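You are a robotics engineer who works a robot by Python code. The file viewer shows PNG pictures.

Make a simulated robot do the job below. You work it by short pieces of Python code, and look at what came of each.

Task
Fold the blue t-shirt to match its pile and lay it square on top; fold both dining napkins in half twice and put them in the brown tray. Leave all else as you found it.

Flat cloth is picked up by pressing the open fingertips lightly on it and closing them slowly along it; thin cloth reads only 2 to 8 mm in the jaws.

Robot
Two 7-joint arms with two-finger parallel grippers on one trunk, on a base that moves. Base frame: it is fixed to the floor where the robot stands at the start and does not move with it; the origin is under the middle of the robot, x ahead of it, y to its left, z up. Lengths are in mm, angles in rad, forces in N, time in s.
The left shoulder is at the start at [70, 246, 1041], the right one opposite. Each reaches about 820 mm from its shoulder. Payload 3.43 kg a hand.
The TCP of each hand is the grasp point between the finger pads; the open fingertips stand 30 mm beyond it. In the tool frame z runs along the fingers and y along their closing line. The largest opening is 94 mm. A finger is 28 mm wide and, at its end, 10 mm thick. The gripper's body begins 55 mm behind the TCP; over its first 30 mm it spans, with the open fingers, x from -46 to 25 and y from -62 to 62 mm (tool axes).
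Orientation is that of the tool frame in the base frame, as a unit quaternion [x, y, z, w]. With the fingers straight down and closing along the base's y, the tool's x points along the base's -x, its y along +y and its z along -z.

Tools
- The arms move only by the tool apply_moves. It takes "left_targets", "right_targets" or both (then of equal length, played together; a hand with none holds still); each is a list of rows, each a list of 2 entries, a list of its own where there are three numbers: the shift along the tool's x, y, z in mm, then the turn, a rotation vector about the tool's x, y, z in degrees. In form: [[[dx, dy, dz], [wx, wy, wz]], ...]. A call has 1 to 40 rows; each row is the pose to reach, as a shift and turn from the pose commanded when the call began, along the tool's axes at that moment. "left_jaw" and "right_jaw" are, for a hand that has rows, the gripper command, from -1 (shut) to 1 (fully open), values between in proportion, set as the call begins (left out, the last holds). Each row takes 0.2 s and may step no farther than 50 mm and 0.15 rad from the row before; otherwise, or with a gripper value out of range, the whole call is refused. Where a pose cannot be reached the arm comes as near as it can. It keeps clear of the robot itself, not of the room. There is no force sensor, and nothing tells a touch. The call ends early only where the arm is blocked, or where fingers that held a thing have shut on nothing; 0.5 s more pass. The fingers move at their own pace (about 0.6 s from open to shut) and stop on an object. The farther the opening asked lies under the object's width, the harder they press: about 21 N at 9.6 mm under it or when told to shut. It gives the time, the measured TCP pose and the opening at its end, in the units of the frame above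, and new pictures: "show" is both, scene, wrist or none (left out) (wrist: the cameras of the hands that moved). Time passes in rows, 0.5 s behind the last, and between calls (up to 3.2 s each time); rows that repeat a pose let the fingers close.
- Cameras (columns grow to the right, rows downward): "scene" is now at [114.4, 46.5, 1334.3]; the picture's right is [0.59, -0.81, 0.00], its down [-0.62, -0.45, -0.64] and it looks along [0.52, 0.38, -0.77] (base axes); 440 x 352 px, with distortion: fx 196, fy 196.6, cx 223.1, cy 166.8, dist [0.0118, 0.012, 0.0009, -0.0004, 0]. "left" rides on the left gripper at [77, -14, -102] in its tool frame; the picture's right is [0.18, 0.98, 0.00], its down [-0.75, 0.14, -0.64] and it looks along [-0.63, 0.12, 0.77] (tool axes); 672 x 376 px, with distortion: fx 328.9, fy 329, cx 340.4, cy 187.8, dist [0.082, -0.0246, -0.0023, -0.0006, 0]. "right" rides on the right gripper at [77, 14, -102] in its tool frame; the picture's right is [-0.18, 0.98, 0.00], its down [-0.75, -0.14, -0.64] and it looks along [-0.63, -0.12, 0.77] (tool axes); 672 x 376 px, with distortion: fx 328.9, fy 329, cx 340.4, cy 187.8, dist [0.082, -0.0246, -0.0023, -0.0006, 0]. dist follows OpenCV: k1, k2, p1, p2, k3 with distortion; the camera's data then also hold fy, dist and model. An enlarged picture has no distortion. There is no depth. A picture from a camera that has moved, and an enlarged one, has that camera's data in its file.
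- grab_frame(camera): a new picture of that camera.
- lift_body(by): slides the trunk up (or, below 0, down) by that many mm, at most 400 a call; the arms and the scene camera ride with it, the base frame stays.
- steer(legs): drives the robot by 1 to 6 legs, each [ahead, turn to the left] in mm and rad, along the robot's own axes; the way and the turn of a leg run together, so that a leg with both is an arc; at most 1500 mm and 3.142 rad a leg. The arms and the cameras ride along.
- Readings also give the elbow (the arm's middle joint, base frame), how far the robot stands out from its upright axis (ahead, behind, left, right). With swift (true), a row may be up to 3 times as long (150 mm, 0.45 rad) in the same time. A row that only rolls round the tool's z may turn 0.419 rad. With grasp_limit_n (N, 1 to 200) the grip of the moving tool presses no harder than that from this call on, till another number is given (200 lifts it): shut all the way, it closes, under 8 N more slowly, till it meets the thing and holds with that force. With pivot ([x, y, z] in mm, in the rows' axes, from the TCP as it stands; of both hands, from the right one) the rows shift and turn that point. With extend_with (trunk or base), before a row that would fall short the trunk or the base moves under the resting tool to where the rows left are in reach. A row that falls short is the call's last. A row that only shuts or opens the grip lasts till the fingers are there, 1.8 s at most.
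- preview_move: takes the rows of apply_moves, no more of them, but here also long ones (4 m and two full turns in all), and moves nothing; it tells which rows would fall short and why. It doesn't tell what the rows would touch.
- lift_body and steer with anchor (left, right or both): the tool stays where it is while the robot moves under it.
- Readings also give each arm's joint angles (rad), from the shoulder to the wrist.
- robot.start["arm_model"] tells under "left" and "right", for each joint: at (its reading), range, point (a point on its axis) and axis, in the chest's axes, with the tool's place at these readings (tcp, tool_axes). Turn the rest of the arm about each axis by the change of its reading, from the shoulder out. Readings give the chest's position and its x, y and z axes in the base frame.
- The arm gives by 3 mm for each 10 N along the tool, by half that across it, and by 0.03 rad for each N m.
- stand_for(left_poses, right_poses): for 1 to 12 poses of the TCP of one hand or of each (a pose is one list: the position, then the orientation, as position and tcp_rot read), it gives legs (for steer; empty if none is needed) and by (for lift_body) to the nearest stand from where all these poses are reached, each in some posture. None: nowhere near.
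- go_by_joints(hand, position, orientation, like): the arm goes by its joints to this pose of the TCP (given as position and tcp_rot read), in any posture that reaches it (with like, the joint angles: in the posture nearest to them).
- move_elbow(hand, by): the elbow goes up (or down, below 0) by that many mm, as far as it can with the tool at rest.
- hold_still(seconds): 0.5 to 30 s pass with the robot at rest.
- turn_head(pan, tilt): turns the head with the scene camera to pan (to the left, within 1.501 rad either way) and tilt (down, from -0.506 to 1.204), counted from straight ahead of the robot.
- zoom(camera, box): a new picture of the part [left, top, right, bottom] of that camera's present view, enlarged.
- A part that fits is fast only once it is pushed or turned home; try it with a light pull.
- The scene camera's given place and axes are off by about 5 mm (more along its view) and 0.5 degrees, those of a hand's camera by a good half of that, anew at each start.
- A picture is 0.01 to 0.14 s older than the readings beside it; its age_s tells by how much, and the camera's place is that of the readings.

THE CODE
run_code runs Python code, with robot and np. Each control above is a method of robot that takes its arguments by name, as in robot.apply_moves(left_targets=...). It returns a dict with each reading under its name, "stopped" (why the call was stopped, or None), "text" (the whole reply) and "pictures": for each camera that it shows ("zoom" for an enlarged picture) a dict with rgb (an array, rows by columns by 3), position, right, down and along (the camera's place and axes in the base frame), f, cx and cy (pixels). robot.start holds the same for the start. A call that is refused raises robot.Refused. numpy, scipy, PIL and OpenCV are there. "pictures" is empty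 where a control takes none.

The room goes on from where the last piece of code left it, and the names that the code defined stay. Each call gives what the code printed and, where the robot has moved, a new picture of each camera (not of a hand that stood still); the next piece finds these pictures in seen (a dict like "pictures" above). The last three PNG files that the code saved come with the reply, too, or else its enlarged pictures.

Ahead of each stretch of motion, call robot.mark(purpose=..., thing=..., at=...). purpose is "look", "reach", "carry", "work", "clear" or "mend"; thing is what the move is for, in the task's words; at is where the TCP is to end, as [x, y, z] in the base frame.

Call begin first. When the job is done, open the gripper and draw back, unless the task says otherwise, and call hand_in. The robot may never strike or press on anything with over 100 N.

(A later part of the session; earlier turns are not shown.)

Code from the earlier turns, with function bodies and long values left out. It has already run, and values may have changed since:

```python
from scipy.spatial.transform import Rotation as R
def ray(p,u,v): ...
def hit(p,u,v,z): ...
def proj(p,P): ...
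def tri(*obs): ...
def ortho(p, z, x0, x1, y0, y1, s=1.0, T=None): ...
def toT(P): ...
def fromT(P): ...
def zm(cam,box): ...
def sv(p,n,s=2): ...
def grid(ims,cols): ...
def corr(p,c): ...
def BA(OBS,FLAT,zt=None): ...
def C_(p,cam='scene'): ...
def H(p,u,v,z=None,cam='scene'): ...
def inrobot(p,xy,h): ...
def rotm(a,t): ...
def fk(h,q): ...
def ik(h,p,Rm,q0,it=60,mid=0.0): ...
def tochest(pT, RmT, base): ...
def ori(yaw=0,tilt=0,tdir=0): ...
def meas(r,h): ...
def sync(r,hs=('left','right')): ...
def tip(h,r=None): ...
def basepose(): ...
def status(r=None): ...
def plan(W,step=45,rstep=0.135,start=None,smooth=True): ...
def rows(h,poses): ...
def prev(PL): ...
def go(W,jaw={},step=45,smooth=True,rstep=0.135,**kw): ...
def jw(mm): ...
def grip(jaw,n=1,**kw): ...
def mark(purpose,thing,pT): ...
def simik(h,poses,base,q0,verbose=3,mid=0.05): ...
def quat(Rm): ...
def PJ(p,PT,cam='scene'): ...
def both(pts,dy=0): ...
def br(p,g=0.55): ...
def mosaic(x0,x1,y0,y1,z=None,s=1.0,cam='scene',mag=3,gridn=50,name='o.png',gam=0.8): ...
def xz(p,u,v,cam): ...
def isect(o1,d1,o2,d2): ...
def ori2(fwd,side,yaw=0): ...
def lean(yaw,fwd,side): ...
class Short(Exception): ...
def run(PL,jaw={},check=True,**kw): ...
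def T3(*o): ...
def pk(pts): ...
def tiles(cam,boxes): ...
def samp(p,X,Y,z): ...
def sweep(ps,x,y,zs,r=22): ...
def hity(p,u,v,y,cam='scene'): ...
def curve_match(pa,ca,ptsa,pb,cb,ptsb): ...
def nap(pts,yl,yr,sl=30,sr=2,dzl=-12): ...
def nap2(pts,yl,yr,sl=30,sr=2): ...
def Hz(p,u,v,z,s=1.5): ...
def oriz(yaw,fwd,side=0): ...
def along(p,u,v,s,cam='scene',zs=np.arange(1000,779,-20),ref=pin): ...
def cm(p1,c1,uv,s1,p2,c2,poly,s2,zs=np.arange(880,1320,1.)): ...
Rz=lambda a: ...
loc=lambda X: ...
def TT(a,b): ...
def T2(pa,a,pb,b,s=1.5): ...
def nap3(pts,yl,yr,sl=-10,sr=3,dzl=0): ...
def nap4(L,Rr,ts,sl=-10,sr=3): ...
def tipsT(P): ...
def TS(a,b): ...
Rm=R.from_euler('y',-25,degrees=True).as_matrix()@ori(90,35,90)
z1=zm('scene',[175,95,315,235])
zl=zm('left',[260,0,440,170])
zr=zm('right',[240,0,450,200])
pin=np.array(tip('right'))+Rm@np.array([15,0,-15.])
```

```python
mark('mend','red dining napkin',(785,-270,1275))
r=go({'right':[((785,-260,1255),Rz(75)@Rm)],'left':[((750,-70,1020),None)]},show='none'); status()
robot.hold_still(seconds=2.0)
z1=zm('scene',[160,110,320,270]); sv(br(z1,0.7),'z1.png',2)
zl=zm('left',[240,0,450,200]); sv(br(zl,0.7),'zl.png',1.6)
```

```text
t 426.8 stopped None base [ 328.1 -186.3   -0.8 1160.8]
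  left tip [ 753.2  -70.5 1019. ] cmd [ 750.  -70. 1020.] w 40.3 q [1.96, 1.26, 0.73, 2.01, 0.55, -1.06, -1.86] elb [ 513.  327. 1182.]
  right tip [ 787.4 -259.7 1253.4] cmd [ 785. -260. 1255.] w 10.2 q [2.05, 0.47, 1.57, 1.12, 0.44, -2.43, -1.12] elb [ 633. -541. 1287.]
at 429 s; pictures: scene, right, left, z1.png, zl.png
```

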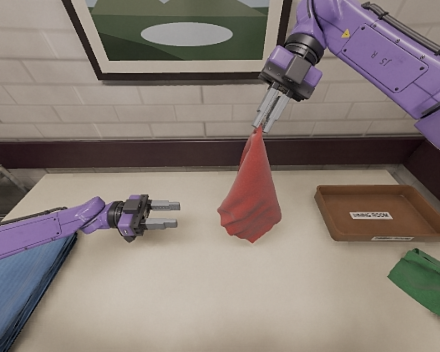

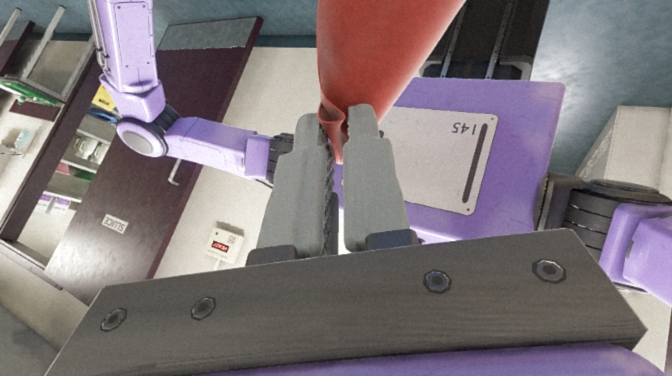

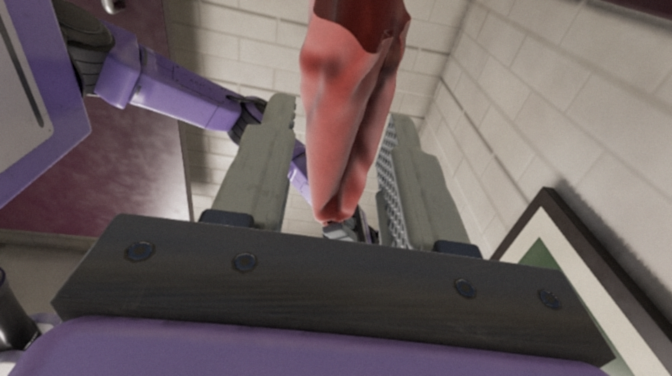

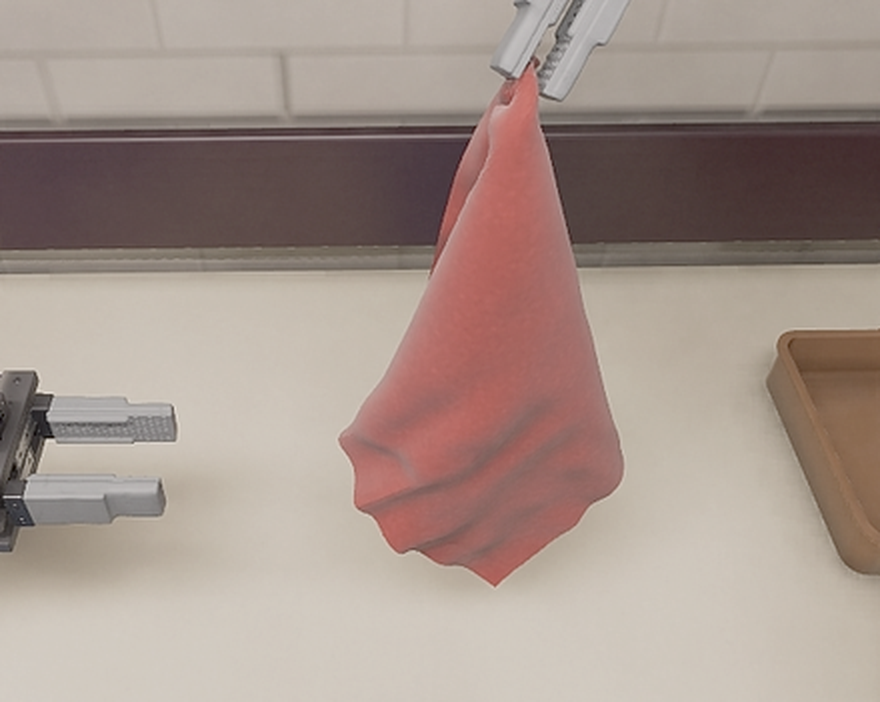

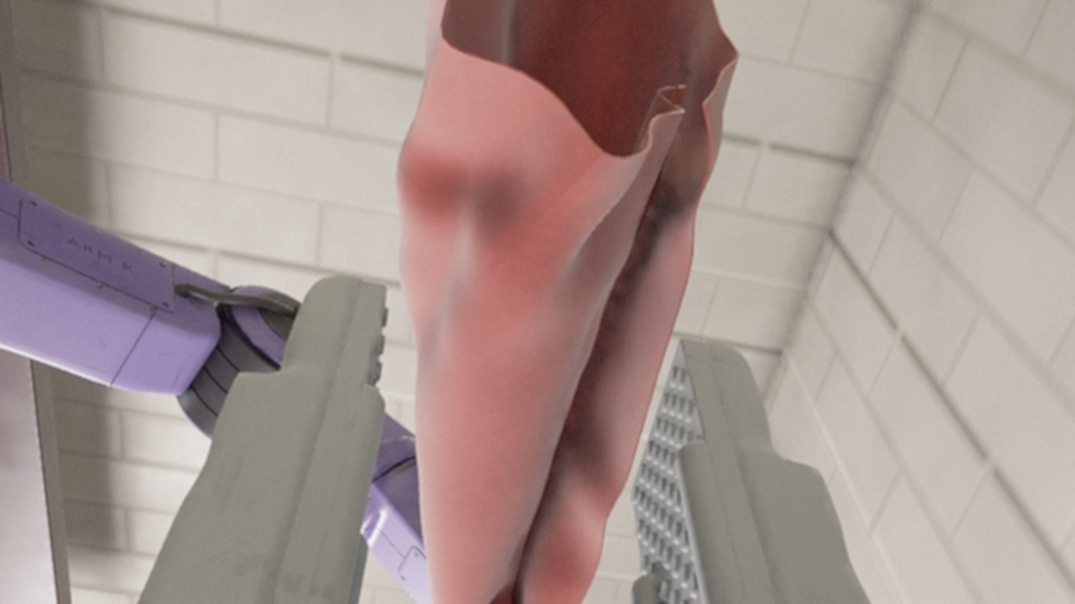

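```python
Lb=[(443,38),(480,58),(520,72),(560,100),(600,148),(625,156),(648,148),(652,120),(683,110),(660,95),(683,87)]
for uv in [(338,438),(352,462),(356,506),(378,525),(402,553),(450,565)]:
    print(uv,cm(z1,'scene',uv,2,zl,'left',Lb,1.6,zs=np.arange(880,1100,.5)))
pin=np.array(tip('right'))+(Rz(75)@Rm)@np.array([15,0,-15.]); print(pin)
for nm,uv in [('eA',(683,87)),('fold',(625,156)),('eB',(705,103)),('eBside',(738,52))]:
    print(nm,[(np.round(X).astype(int).tolist(),round(np.linalg.norm(X-pin))) for X in [H(zl,uv[0]/1.6,uv[1]/1.6,z,'left') for z in (985,995,1005,1015,1025)]])
zl2=zm('left',[345,0,425,70]); sv(br(zl2,0.6),'zl.png',1.5)
```

```text
(338, 438) (np.float64(1.1436606227923312), array([ 770., -171., 1010.]), array([600., 148.]))
(352, 462) (np.float64(1.0228260995803558), array([ 757., -179., 1002.]), array([550.,  93.]))
(356, 506) (np.float64(6.928060020098676), array([ 731., -181.,  996.]), array([443.,  38.]))
(378, 525) (np.float64(63.48071909770388), array([ 719., -194.,  994.]), array([443.,  38.]))
(402, 553) (np.float64(138.20767167669692), array([ 702., -208.,  993.]), array([443.,  38.]))
(450, 565) (np.float64(162.9864762798528), array([ 693., -234.,  996.]), array([443.,  38.]))
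[ 807.1 -266.6 1256.7]
eA [([775, -124, 985], 309), ([785, -175, 995], 278), ([795, -225, 1005], 255), ([805, -276, 1015], 242), ([815, -327, 1025], 240)]
fold [([760, -75, 985], 336), ([766, -113, 995], 306), ([772, -150, 1005], 279), ([778, -188, 1015], 256), ([784, -226, 1025], 236)]
eB [([778, -115, 985], 312), ([788, -164, 995], 282), ([799, -212, 1005], 258), ([809, -261, 1015], 242), ([820, -309, 1025], 236)]
eBside [([793, -168, 985], 290), ([807, -230, 995], 264), ([822, -293, 1005], 254), ([837, -356, 1015], 259), ([852, -419, 1025], 281)]
at 429 s; pictures: zl.png
```

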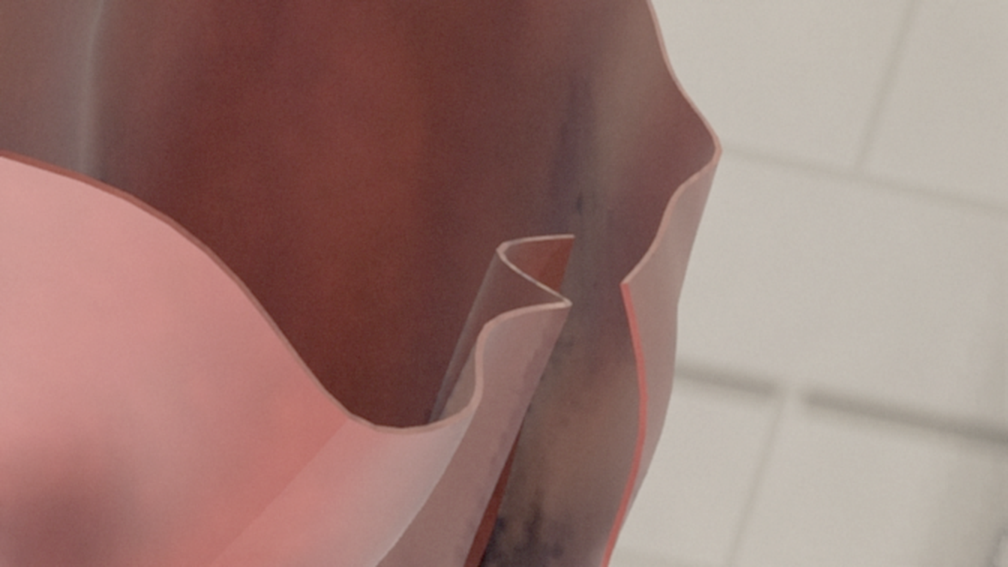

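```python
RL=Rz(-35)@ori(-90,86,-90); d=RL[:,2]
for yw,tp in [(130,(745,-250,1245)),(125,(750,-260,1250))]:
    c=np.array(tp)+Rz(yw-75)@np.array([0,75,0])+np.array([0,0,-257])
    pre=c-65*d+np.array([0,0,12.])
    print(yw,np.round(c),np.round(pre),end=' '); prev(plan({'right':[(tp,Rz(yw)@Rm)],'left':[(pre,RL)]}))
```

```text
130 [ 684. -207.  988.] [ 721. -154. 1005.] 8 rows: right hand would fall short: row 4, 5, 6, 7, 8 (row 4: joint 6 at its end (1 is at the shoulder); short by 4.0 mm and 0.105 rad; no clear posture reaches the last pose from here; it does with the base 200.0 mm ahead and 0.0 to the left; it does with the tool turned by [0.244, -0.017, -0.105] rad about the base axes; with extend_with the robot looks for a place from which the rows are in reach)
125 [ 693. -212.  993.] [ 730. -159. 1010.] 7 rows: right hand would fall short: row 4, 5, 6, 7 (row 4: joint 6 at its end (1 is at the shoulder); short by 5.0 mm and 0.122 rad; no clear posture reaches the last pose from here; it does with the base 100.0 mm ahead and 0.0 to the left; it does with the tool turned by [0.227, -0.035, -0.105] rad about the base axes; with extend_with the robot looks for a place from which the rows are in reach)
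at 429 s; pictures: scene
```

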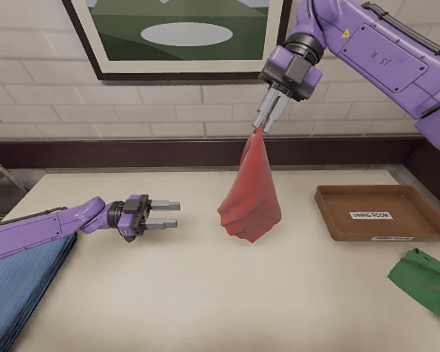

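```python
Ry=lambda t:R.from_euler('y',-t,degrees=True).as_matrix()
for yw,tp,fw,sl in [(130,(765,-260,1245),25,10),(130,(765,-260,1245),20,15),(130,(780,-270,1245),20,5)]:
    c=np.array(tp)+Rz(yw-75)@np.array([0,75,0])+np.array([0,0,-257])
    pre=c-65*d+np.array([0,0,12.])
    print(yw,np.round(c),np.round(pre),end=' '); prev(plan({'right':[(tp,Rz(yw)@Ry(fw)@ori(90,sl,90))],'left':[(pre,RL)]}))
```

```text
130 [ 704. -217.  988.] [ 741. -164. 1005.] 7 rows: every row is in reach
130 [ 704. -217.  988.] [ 741. -164. 1005.] 7 rows: every row is in reach
130 [ 719. -227.  988.] [ 756. -174. 1005.] 7 rows: every row is in reach
at 429 s; pictures: scene
```

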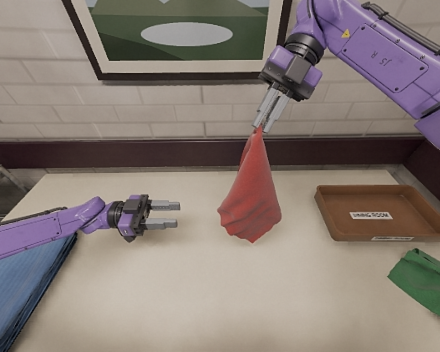

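```python
RR=Rz(130)@Ry(20)@ori(90,12,90)
mark('mend','red dining napkin',(790,-115,1003))
r=go({'right':[((775,-270,1245),RR)],'left':[((770,-140,1002),RL)]},show='none',rstep=0.1); status()
robot.hold_still(seconds=2.0)
z1=zm('scene',[160,110,320,270]); sv(br(z1,0.7),'z1.png',2)
zl=zm('left',[240,0,450,200]); sv(br(zl,0.7),'zl.png',1.6)
```

```text
t 431.1 stopped None base [ 328.2 -186.6   -0.8 1160.2]
  left tip [ 773.3 -141.  1000.5] cmd [ 770. -140. 1002.] w 40.3 q [1.71, 0.61, 0.93, 1.39, 0.78, -1.78, -1.54] elb [ 654.  202. 1177.]
  right tip [ 777.7 -270.4 1243.6] cmd [ 775. -270. 1245.] w 2.5 q [2.28, 0.31, 1.3, 1.1, 0.6, -2.7, -1.82] elb [ 614. -499. 1339.]
at 434 s; pictures: scene, right, left, z1.png, zl.png
```

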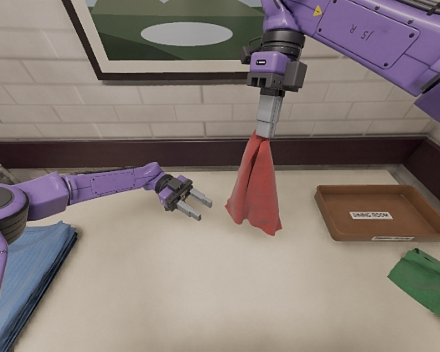

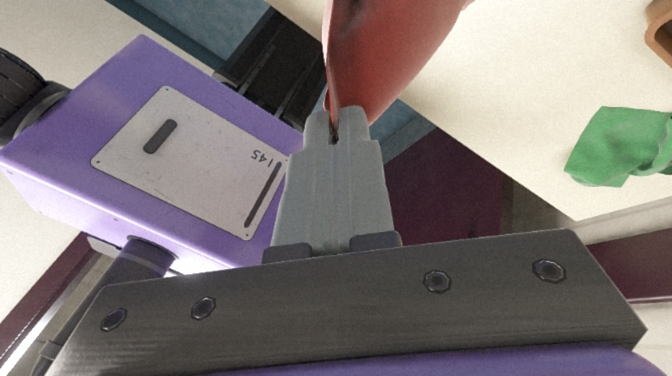

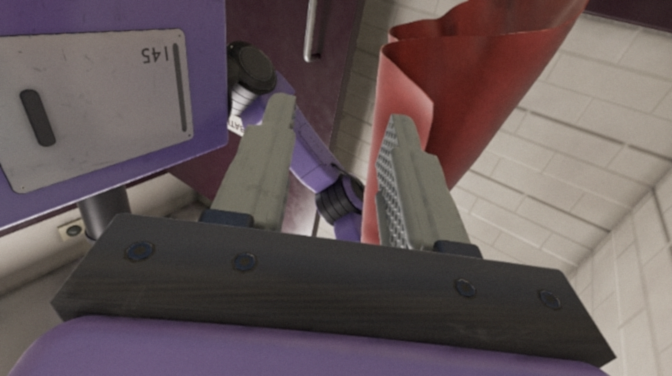

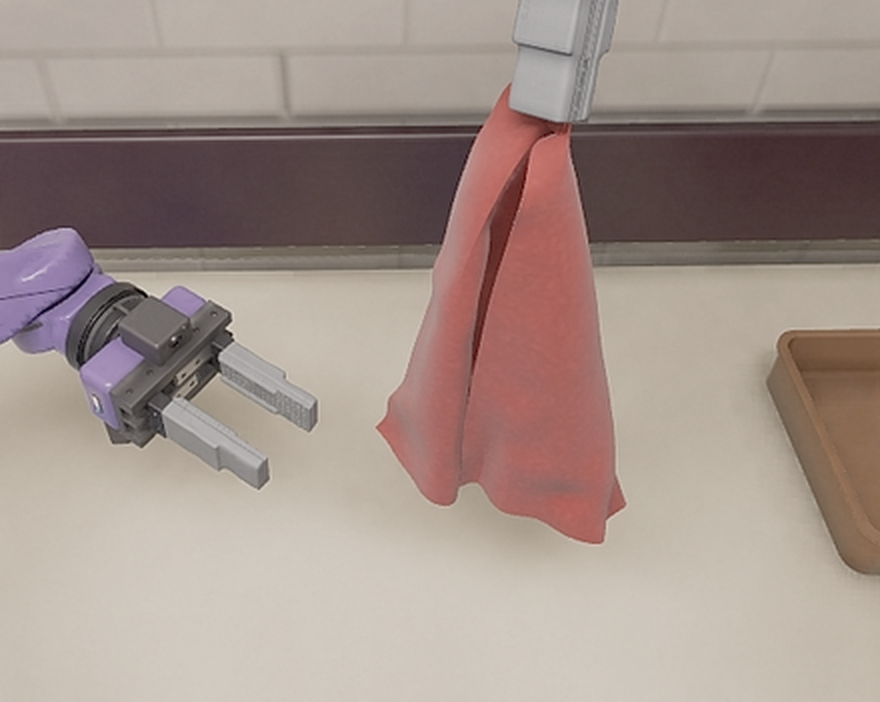

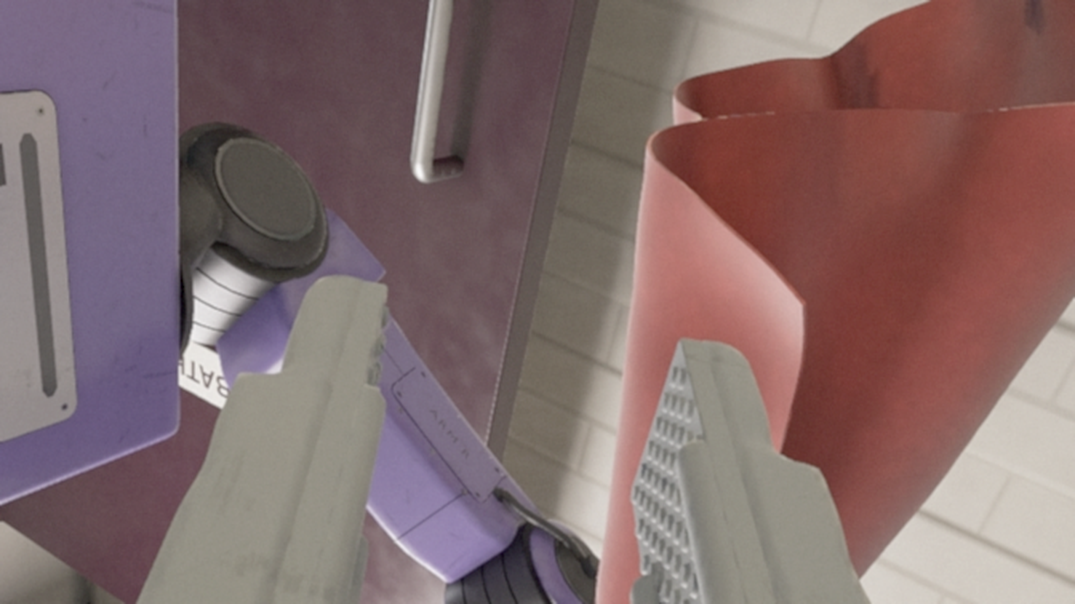

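```python
z2=zm('scene',[225,118,290,190]); sv(br(z2,0.6),'z2.png',2)
zr=zm('right',[270,0,480,160]); sv(br(zr,0.7),'zr.png',1.5)
zl2=zm('left',[340,0,620,260]); sv(br(zl2,0.7),'zl.png',1.6)
C,e=T3((z1,'scene',188,214),(zl,'left',804/1.6,303/1.6)); print(C,e)
Sd=[(804,303),(760,255),(700,197),(655,160),(650,143),(680,124)]
for uv in [(390,448),(410,475),(430,497),(448,504)]: print(cm(z1,'scene',uv,2,zl,'left',Sd,1.6,zs=np.arange(900,1100,.5)))
Ed=[(804,303),(803,350),(793,400),(783,455)]
for uv in [(388,412),(388,402)]: print(cm(z1,'scene',uv,2,zl,'left',Ed,1.6,zs=np.arange(900,1100,.5)))
```

```text
[ 792.4 -194.9  990.4] [2.1, 2.1]
(np.float64(1.5455571209826315), array([ 776., -203.,  988.]), array([741., 237.]))
(np.float64(1.0319533902335178), array([ 758., -215.,  986.]), array([683., 183.]))
(np.float64(0.48067375554583563), array([ 744., -227.,  982.]), array([654., 140.]))
(np.float64(5.21087394086246), array([ 737., -238.,  986.]), array([650., 143.]))
(np.float64(0.6137215529279241), array([ 795., -203., 1001.]), array([803., 344.]))
(np.float64(0.43923803110462273), array([ 796., -203., 1010.]), array([795., 388.]))
at 437 s; pictures: z2.png, zr.png, zl.png
```

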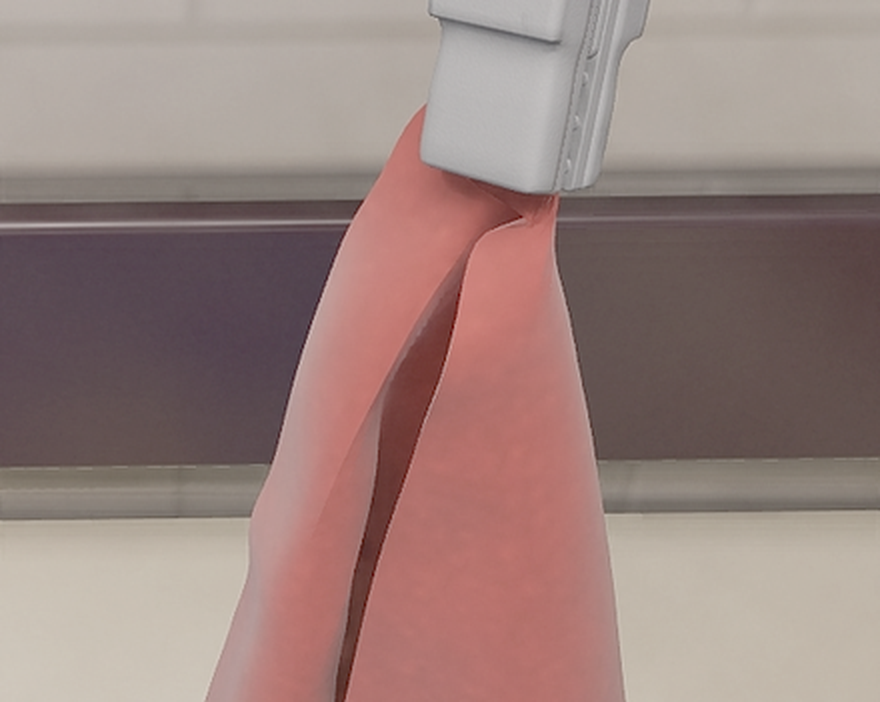

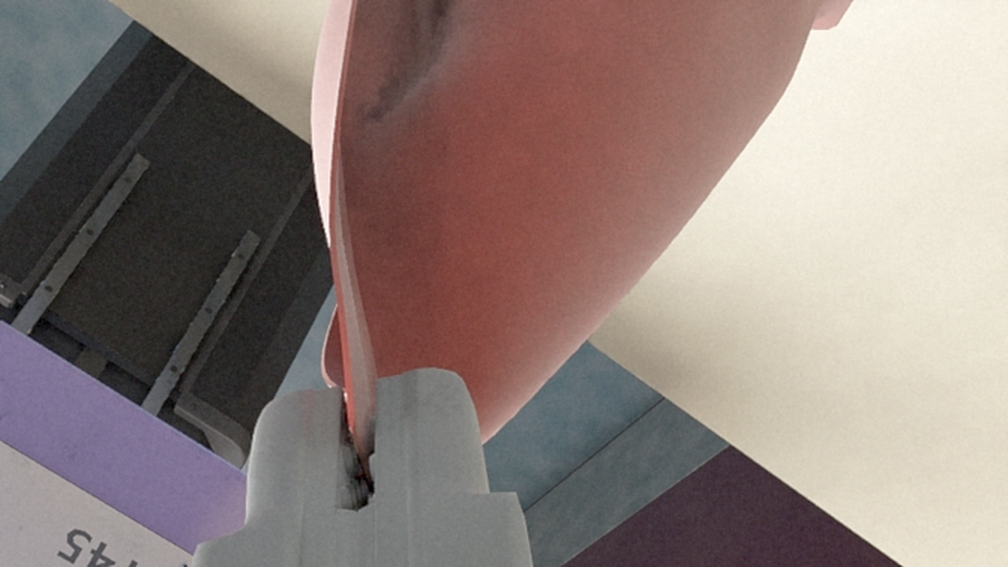

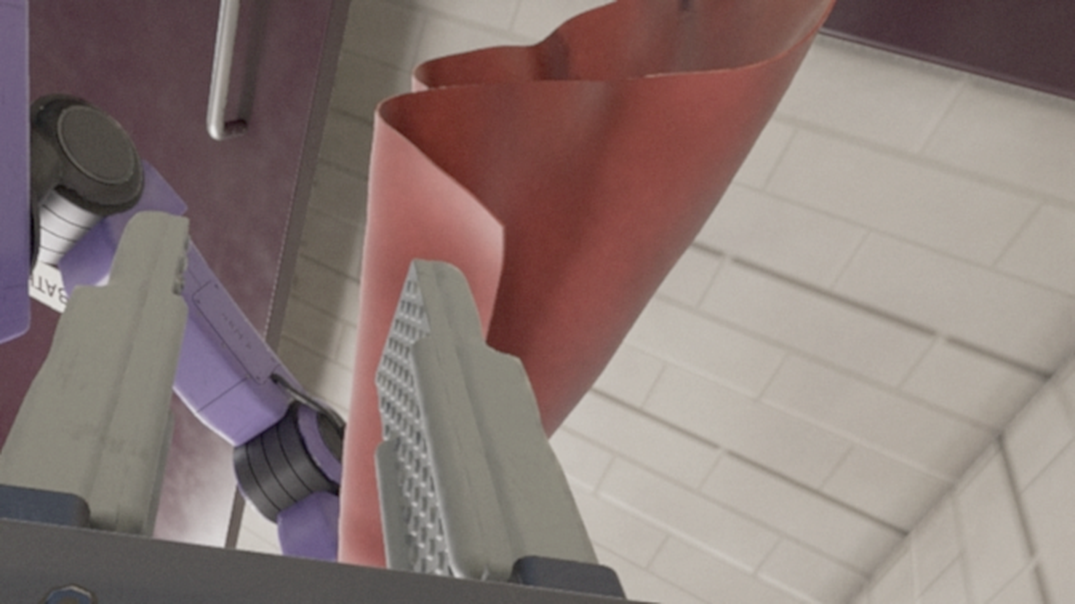

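```python
RL=Rz(-45)@ori(-90,87,-90); d=RL[:,2]
g=np.array([775.5,-217.5,1004.])-np.array([3,0,-1.5])   # command offset seen in the readings
W={'left':[(g-62*d,RL),(g-30*d,RL)]}
mark('mend','red dining napkin',g-30*d)
r=go(W,step=[25,20],jaw={'left':jw(36)},show='none'); status()
z1=zm('scene',[190,170,280,242]); sv(br(z1,0.7),'z1.png',2)
zl=zm('left',[240,0,450,200]); sv(br(zl,0.7),'zl.png',1.4)
```

```text
t 438.1 stopped None base [ 328.4 -186.6   -0.8 1160.2]
  left tip [ 795.9 -196.5 1005.4] cmd [ 793.7 -196.3 1007.1] w 36.3 q [1.58, 0.31, 1.03, 1.0, 0.92, -2.08, -1.31] elb [ 686.  118. 1149.]
  right tip [ 777.8 -270.1 1243.7] cmd [ 775. -270. 1245.] w 2.5 q [2.28, 0.31, 1.3, 1.1, 0.6, -2.7, -1.82] elb [ 615. -499. 1339.]
at 438 s; pictures: scene, left, z1.png, zl.png
```

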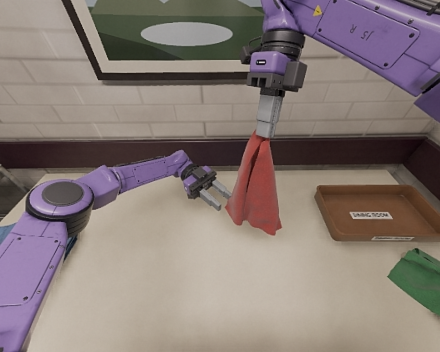

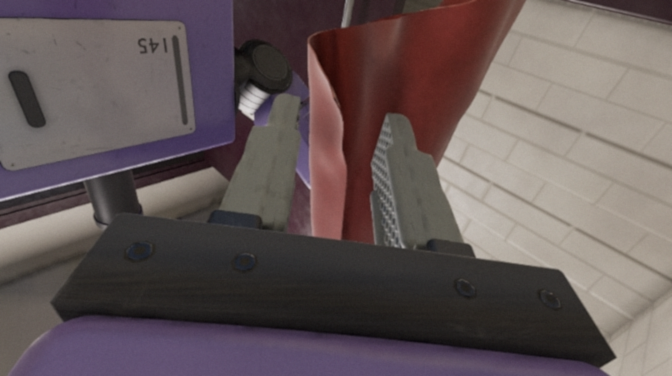

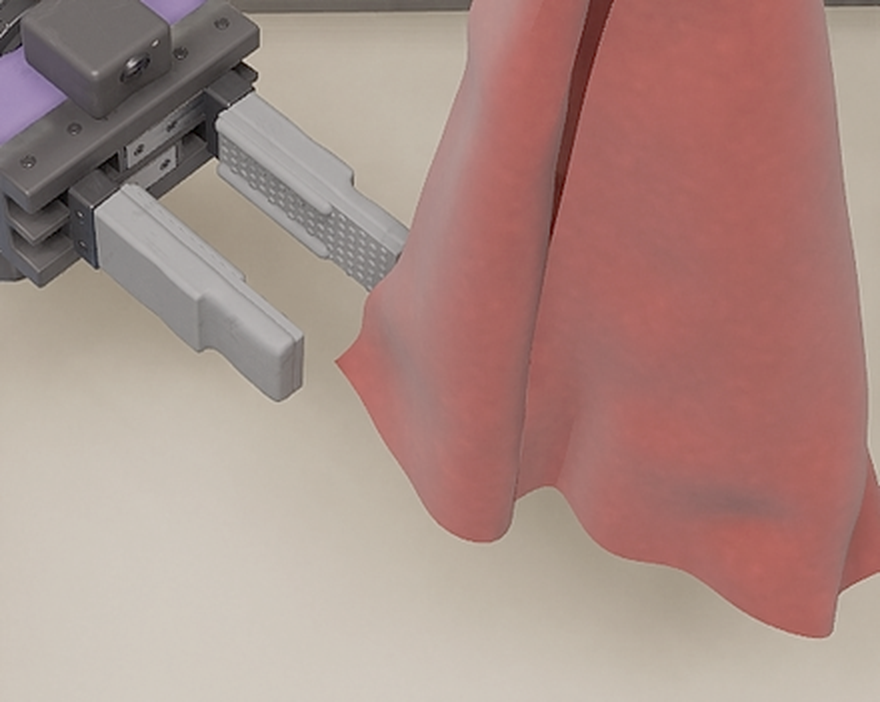

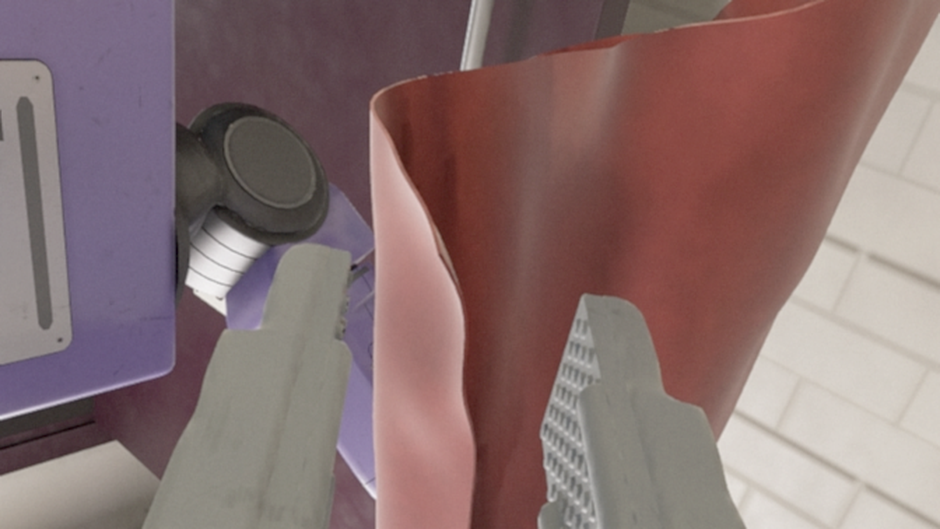

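```python
r=go({'left':[(g-3*d,RL)]},step=15)
r=grip({'left':-1},grasp_limit_n=21); status()
def RRt(t,psi=130,sl=25): # right hand: twisted pinch, leaning toward the left hand, tilted forward by t
    return Ry(t)@R.from_euler('x',sl,degrees=True).as_matrix()@ori(90+psi,0,0)
W={'left':[((775,-150,1035),Rz(-28)@ori(-90,62,-90)),((768,-75,1080),Rz(-12)@ori(-90,30,-90)),((756,-16,1120),ori(-90,5,90))],
   'right':[((770,-275,1205),Rz(130)@Ry(10)@ori(90,5,90)),((762,-280,1160),RRt(0,130,12)),((756,-280,1125),RRt(0,130,25))]}
for a,b in zip(W['left'],W['right']): print(round(np.linalg.norm(np.array(a[0])-np.array(b[0]))))
prev(plan(W,step=30))
pts=[(756,1125,0),(732,1088,0),(746,1058,0),(836,1008,4),(932,922,8),(901,905,18),(841,852,40),(788,812,52)]
W3={'left':W['left']+[((x,-16,z),Ry(t)@ori(-90,5,90)) for x,z,t in pts[1:]],'right':W['right']+[((x,-280,z),RRt(t)) for x,z,t in pts[1:]]}
prev(plan(W3,step=49,rstep=0.145))
```

```text
t 439.6 stopped None base [ 328.2 -186.3   -0.8 1160.2]
  left tip [ 777.3 -215.6 1004.7] cmd [ 774.6 -215.4 1005.7] w 1.9 q [1.61, 0.31, 1.02, 1.1, 0.87, -1.96, -1.4] elb [ 686.  120. 1156.]
  right tip [ 777.6 -269.9 1243.8] cmd [ 775. -270. 1245.] w 2.5 q [2.28, 0.31, 1.3, 1.1, 0.6, -2.7, -1.82] elb [ 615. -499. 1339.]
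211
220
264
14 rows: every row is in reach
25 rows: every row is in reach
at 440 s; pictures: scene, left
```

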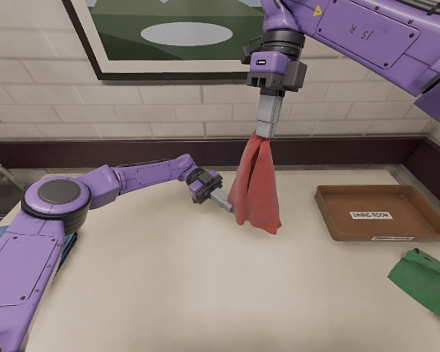

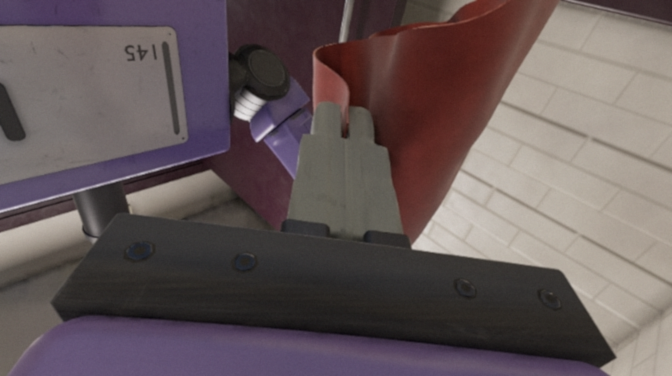

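```python
W['right'][-1]=((756,-268,1125),RRt(0,130,25))
mark('mend','red dining napkin',(756,-280,1152))
r=go(W,step=30,show='none'); status()
robot.hold_still(seconds=1.0)
z1=zm('scene',[115,150,295,294]); sv(br(z1,0.7),'z1.png',2.2)
zl=zm('left',[270,0,420,150]); sv(br(zl,0.6),'zl.png',1.0)
zr=zm('right',[200,0,480,180]); sv(br(zr,0.8),'zr.png',1.2)
```

```text
t 443.9 stopped None base [ 328.  -186.4   -0.8 1161.3]
  left tip [ 759.6  -16.3 1119.1] cmd [ 756.  -16. 1120.] w 1.9 q [2.96, 0.28, 0.44, 1.91, 0.0, -1.48, -0.57] elb [ 480.  125. 1434.]
  right tip [ 758.2 -268.6 1123.8] cmd [ 756. -268. 1125.] w 2.5 q [1.95, 0.87, 1.62, 1.93, -0.51, -1.68, -2.23] elb [ 586. -637. 1240.]
at 445 s; pictures: scene, right, left, z1.png, zl.png, zr.png
```

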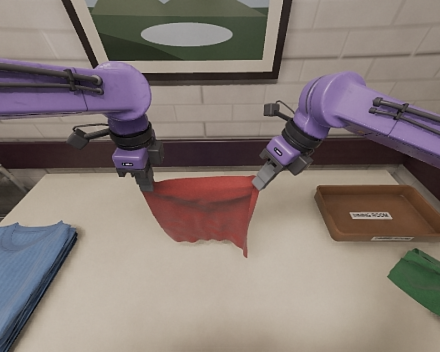

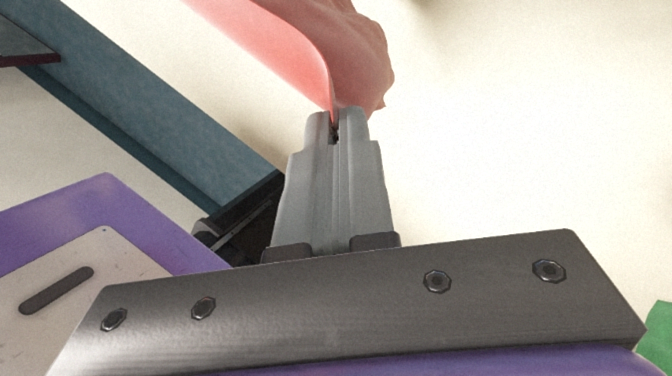

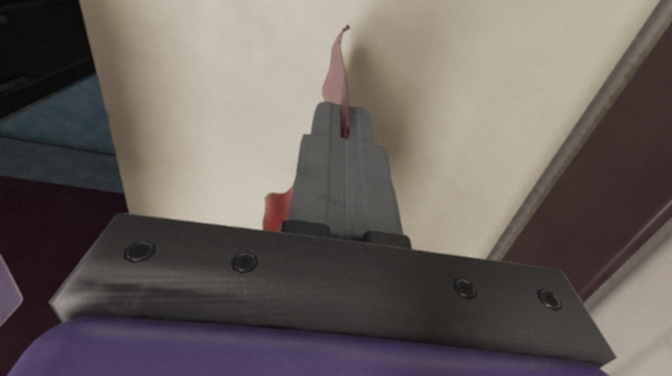

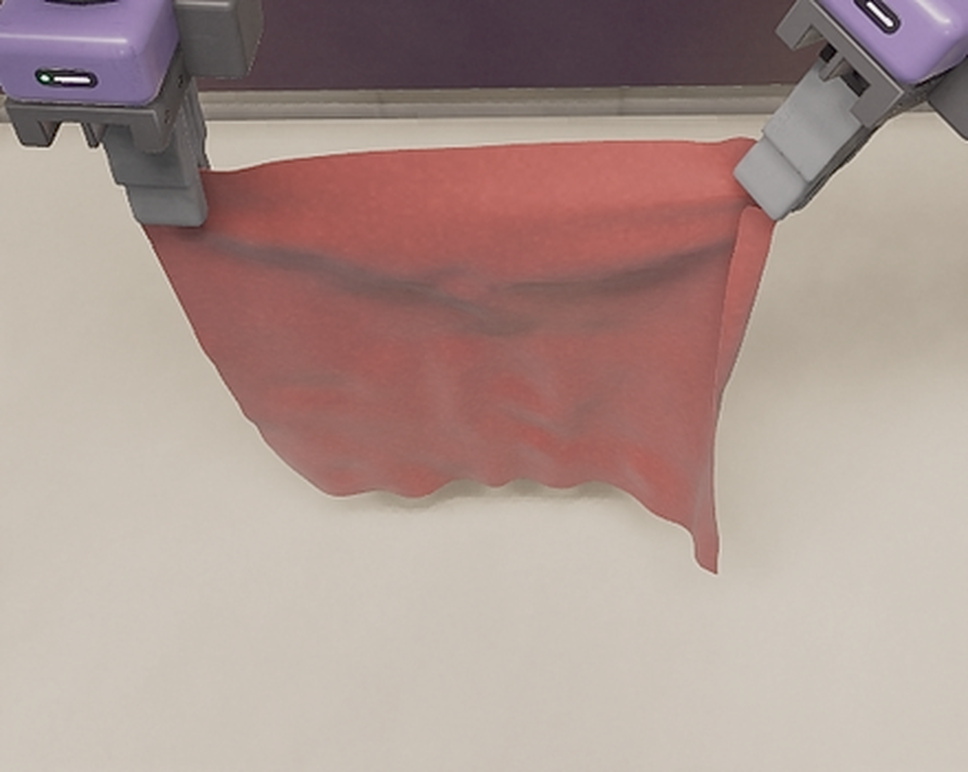

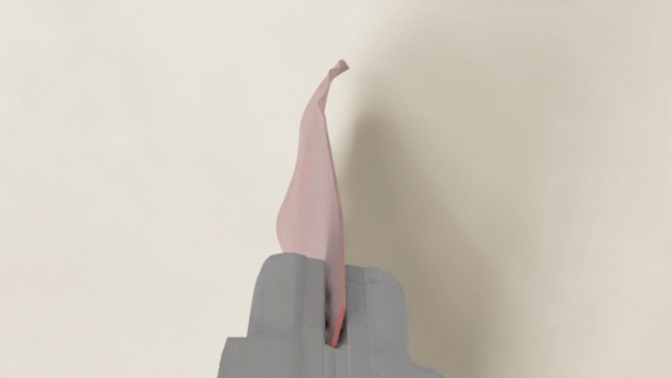

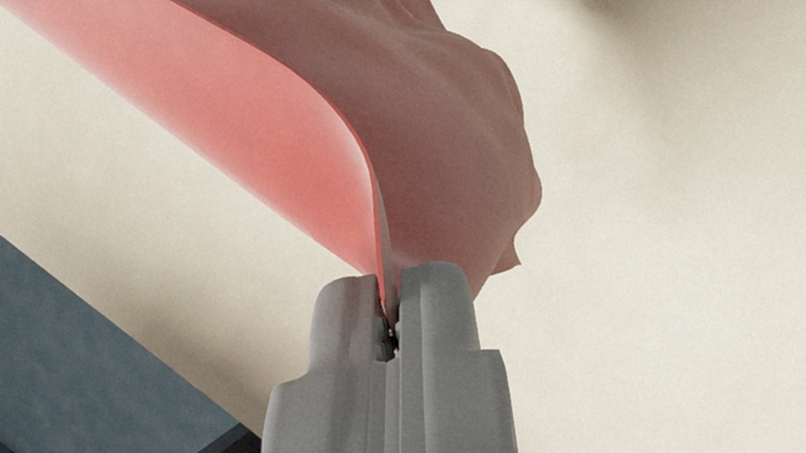

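```python
for psi,sl in [(160,40),(150,42),(145,40)]:
    print(psi,sl,end=' '); prev(plan({'left':[((740,-12,1095),ori(-90,5,90))],'right':[((740,-270,1095),RRt(0,psi,sl))]}))
    pts=[(740,1095,0),(746,1058,0),(836,1008,4),(932,922,8)]
    prev(plan({'left':[((x,-12,z),Ry(t)@ori(-90,5,90)) for x,z,t in pts],'right':[((x,-270,z),RRt(t,psi,sl)) for x,z,t in pts]}))
```

```text
160 40 5 rows: every row is in reach
11 rows: right hand would fall short: row 9, 10, 11 (row 9: joint 3, 7 at its end (1 is at the shoulder); short by 8.0 mm and 0.0 rad; another posture of the arm reaches the last pose; with extend_with the robot looks for a place from which the rows are in reach)
150 42 4 rows: every row is in reach
10 rows: right hand would fall short: row 9, 10 (row 9: joint 3, 7 at its end (1 is at the shoulder); short by 8.0 mm and 0.017 rad; another posture of the arm reaches the last pose; with extend_with the robot looks for a place from which the rows are in reach)
145 40 3 rows: every row is in reach
9 rows: right hand would fall short: row 9 (row 9: joint 3, 7 at its end (1 is at the shoulder); short by 16.0 mm and 0.017 rad; another posture of the arm reaches the last pose; with extend_with the robot looks for a place from which the rows are in reach)
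at 445 s; pictures: scene
```

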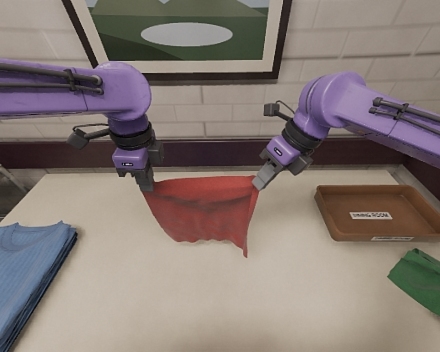

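```python
mark('work','red dining napkin',(740,-290,1118))
r=go({'left':[((740,-12,1095),ori(-90,5,90))],'right':[((740,-270,1095),RRt(0,162,40))]},show='none',rstep=0.1); status()
robot.hold_still(seconds=1.0)
z1=zm('scene',[115,160,295,304]); sv(br(z1,0.7),'z1.png',2.2)
```

```text
t 447.2 stopped None base [ 328.1 -186.7   -0.8 1161.1]
  left tip [ 743.2  -13.3 1094. ] cmd [ 740.  -12. 1095.] w 1.9 q [2.96, 0.33, 0.45, 2.02, -0.09, -1.4, -0.53] elb [ 478.  139. 1430.]
  right tip [ 743.  -270.9 1093.1] cmd [ 740. -270. 1095.] w 2.5 q [1.64, 1.07, 1.81, 2.1, -0.63, -1.42, -2.98] elb [ 553. -677. 1179.]
at 448 s; pictures: scene, right, left, z1.png
```

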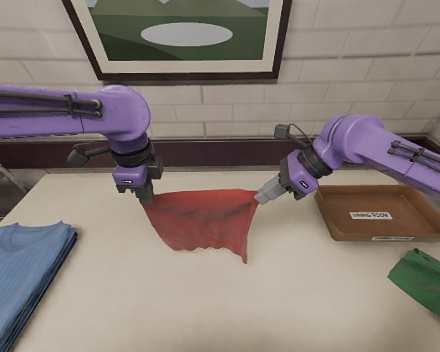

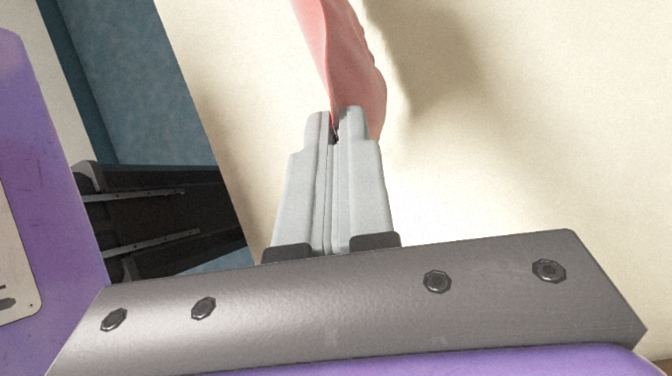

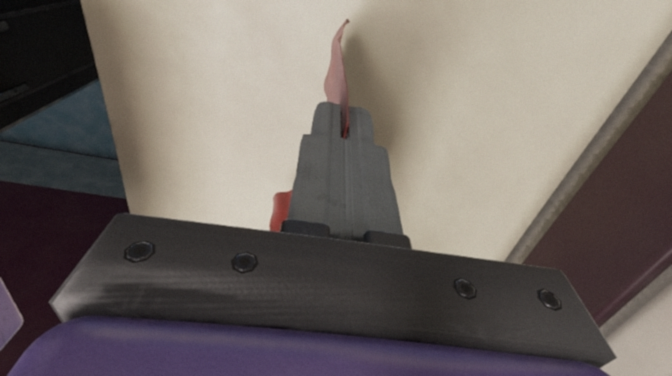

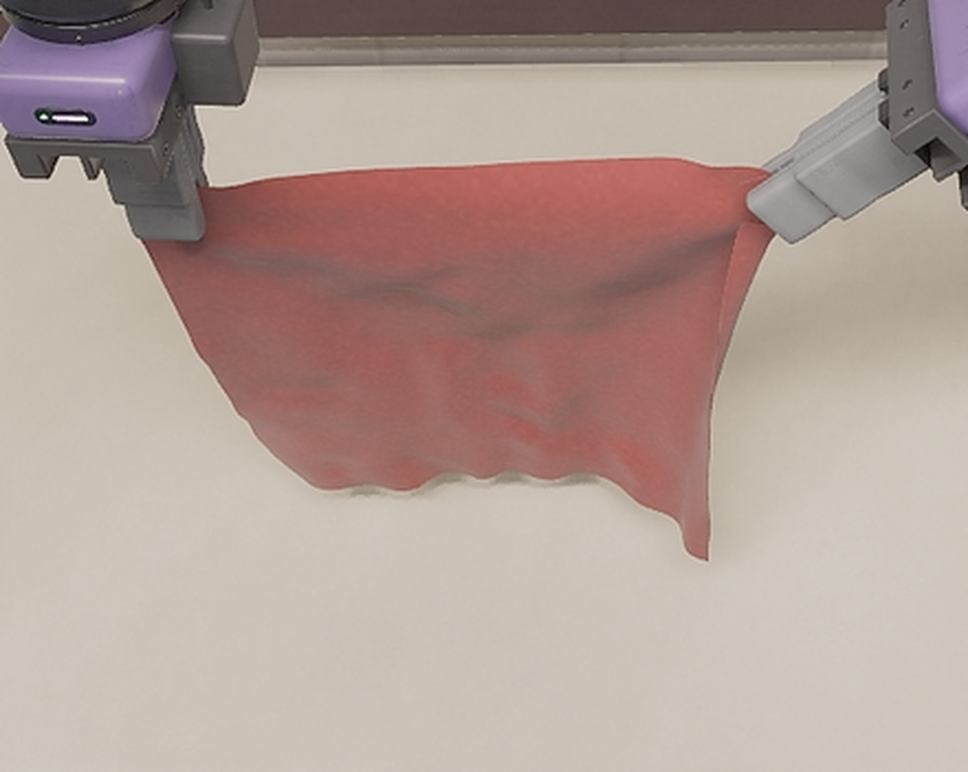

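```python
pts=[(748,1062,2,155,38),(838,1010,10,148,34),(932,922,20,142,32)]
W={'left':[((x,-12,z),Ry(t*0.6)@ori(-90,5,90)) for x,z,t,_,_ in pts],'right':[((x,-272,z+3),RRt(t,psi,sl)) for x,z,t,psi,sl in pts]}
mark('work','red dining napkin',(924,-288,948))
r=go(W,step=28,show='none'); status()
z1=zm('scene',[125,170,285,298]); sv(br(z1,0.7),'z1.png',2.2)
```

```text
t 450.9 stopped None base [ 328.2 -186.4   -0.8 1162.1]
  left tip [934.7 -14.1 919.9] cmd [932. -12. 922.] w 1.9 q [2.24, 0.2, 0.44, 1.5, -0.6, -0.93, -0.61] elb [ 643.  100. 1320.]
  right tip [ 933.9 -272.2  922.2] cmd [ 932. -272.  925.] w 2.5 q [0.75, 0.42, 2.56, 1.58, -1.57, -1.7, -3.02] elb [ 595. -541.  980.]
at 451 s; pictures: scene, right, left, z1.png
```

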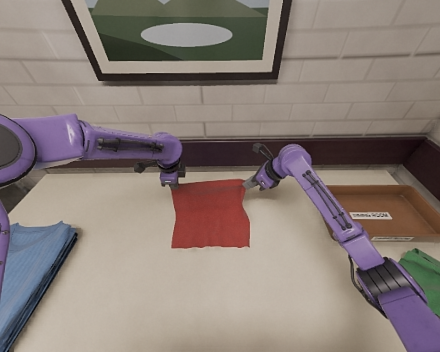

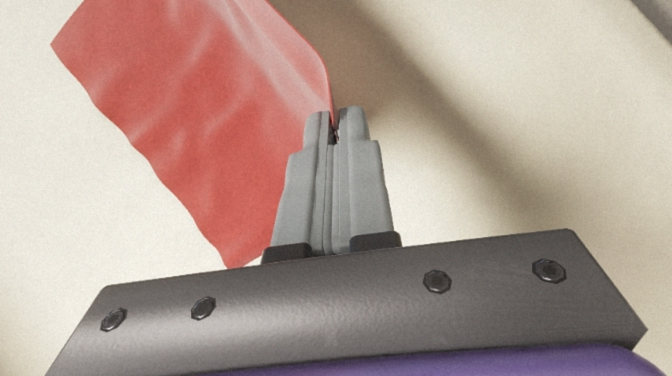

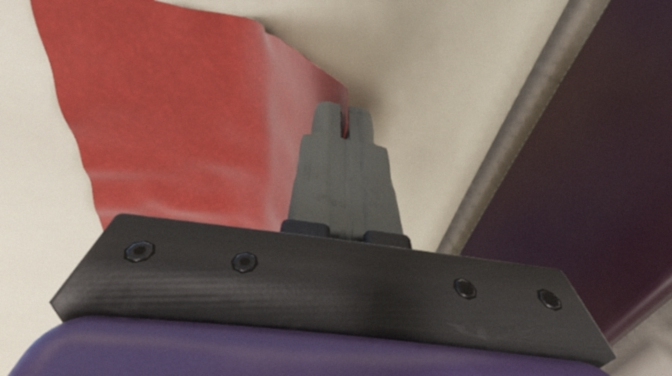

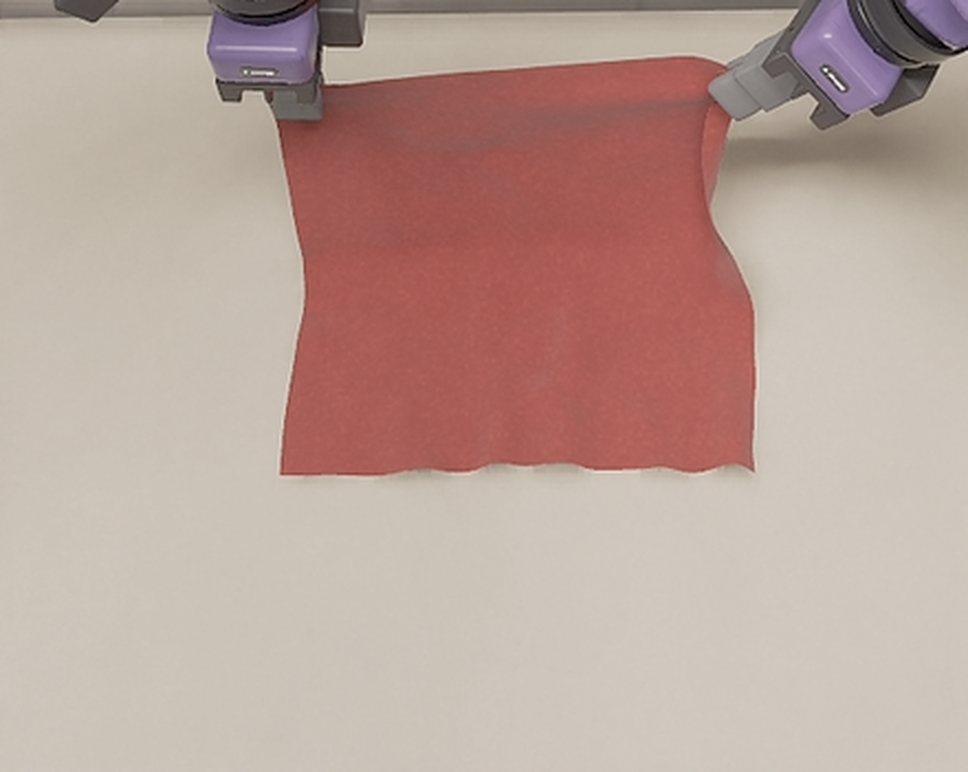

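```python
print(Hz(z1,280,474,782,2.2),Hz(z1,754,470,783,2.2),Hz(z1,520,466,783,2.2),Hz(z1,304,290,783,2.2),Hz(z1,753,310,783,2.2))
for uv in [(323,86),(279,120),(700,57),(728,70),(731,122),(701,140)]:
    zs=np.arange(850,1000,.5); X=np.array([H(z1,uv[0]/2.2,uv[1]/2.2,z) for z in zs]); i=np.abs(X[:,0]-934).argmin(); print(uv,np.round(X[i]))
print(np.round(H(seen['right'],50,44,782,'right')),np.round(H(seen['right'],226,268,782,'right')))
```

```text
[768.  -5. 782.] [ 765. -281.  783.] [ 770. -145.  783.] [890.   0. 783.] [ 870. -292.  783.]
(323, 86) [934. -30. 934.]
(279, 120) [934.   2. 904.]
(700, 57) [ 934. -253.  954.]
(728, 70) [ 934. -271.  942.]
(731, 122) [ 934. -276.  894.]
(701, 140) [ 934. -258.  878.]
[767.  -5. 782.] [ 760. -273.  782.]
at 451 s; pictures: none, as the robot has not moved
```

```python
def clear(tp,Rm,w=30,hand='right'):
    pts=[(x,y,z) for x in(-46,25) for y in(-62,62) for z in(-85,-115,-135)]
    pts+=[(x,y*(w/2+10),0) for x in(-14,14) for y in(-1,1)]+[(x,y*(w/2+17),-20) for x in(-14,14) for y in(-1,1)]
    cy=14 if hand=='right' else -14
    pts+=[(77+a,cy+b,-132+c) for a in(-18,18) for b in(-18,18) for c in(-25,12)]
    P=np.array(tp)+np.array(pts)@Rm.T
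    return P
Lp=[(903,-13,901),(842,-14,850),(787,-15,812)]; Rp=[(900,-272,905),(840,-273,856),(785,-273,820)]
tl=[20,40,56]; tr=[(28,142,32),(42,142,30),(52,145,28)]
W={'left':[(p_,Ry(t)@ori(-90,5,90)) for p_,t in zip(Lp,tl)],'right':[(p_,RRt(*t)) for p_,t in zip(Rp,tr)]}
print(clear(*W['right'][-1])[:,2].min(),clear(*W['left'][-1],hand='left')[:,2].min())
prev(plan(W,step=30))
```

```text
798.3646055782865 790.591744466347
7 rows: right hand would fall short: row 1 (row 1: joint 3, 7 at its end (1 is at the shoulder); short by 19.0 mm and 0.07 rad; another posture of the arm reaches the last pose; with extend_with the robot looks for a place from which the rows are in reach)
at 452 s; pictures: scene
```

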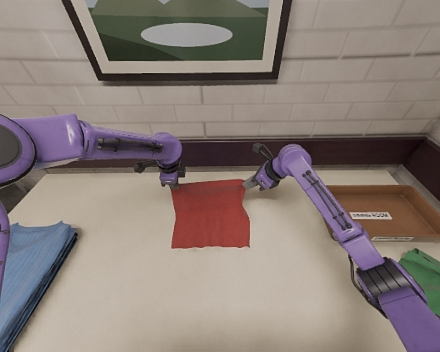

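```python
for tr in ([(28,122,22),(42,125,22),(52,135,25)],[(30,128,15),(44,135,18),(52,145,22)],[(26,115,25),(42,120,25),(52,130,25)]):
    W={'left':[(p_,Ry(t)@ori(-90,5,90)) for p_,t in zip(Lp,tl)],'right':[(p_,RRt(*t)) for p_,t in zip(Rp,tr)]}
    print(tr,round(clear(*W['right'][-1])[:,2].min()),end=' '); prev(plan(W,step=30))
```

```text
[(28, 122, 22), (42, 125, 22), (52, 135, 25)] 800 9 rows: every row is in reach
[(30, 128, 15), (44, 135, 18), (52, 145, 22)] 798 9 rows: every row is in reach
[(26, 115, 25), (42, 120, 25), (52, 130, 25)] 802 9 rows: every row is in reach
at 452 s; pictures: scene
```

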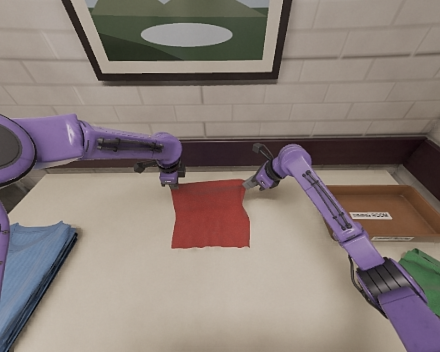

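```python
tr=[(30,126,16),(44,133,18),(52,145,22)]
W={'left':[(p_,Ry(t)@ori(-90,5,90)) for p_,t in zip(Lp,tl)],'right':[(p_,RRt(*t)) for p_,t in zip(Rp,tr)]}
mark('work','red dining napkin',(763,-284,837))
r=go(W,step=30,show='both'); status()
z1=zm('scene',[140,185,280,297]); sv(br(z1,0.7),'z1.png',2.2)
```

```text
t 455.6 stopped None base [ 327.9 -186.3   -0.8 1160.6]
  left tip [789.  -15.9 810.4] cmd [787. -15. 812.] w 1.9 q [1.92, 0.2, 0.38, 2.27, -2.37, -1.63, 1.62] elb [ 681.  102. 1232.]
  right tip [ 785.9 -272.7  818.4] cmd [ 785. -273.  820.] w 2.5 q [-0.03, 0.72, 2.45, 2.25, -2.85, -0.98, -2.97] elb [ 407. -609.  929.]
at 456 s; pictures: scene, right, left, z1.png
```

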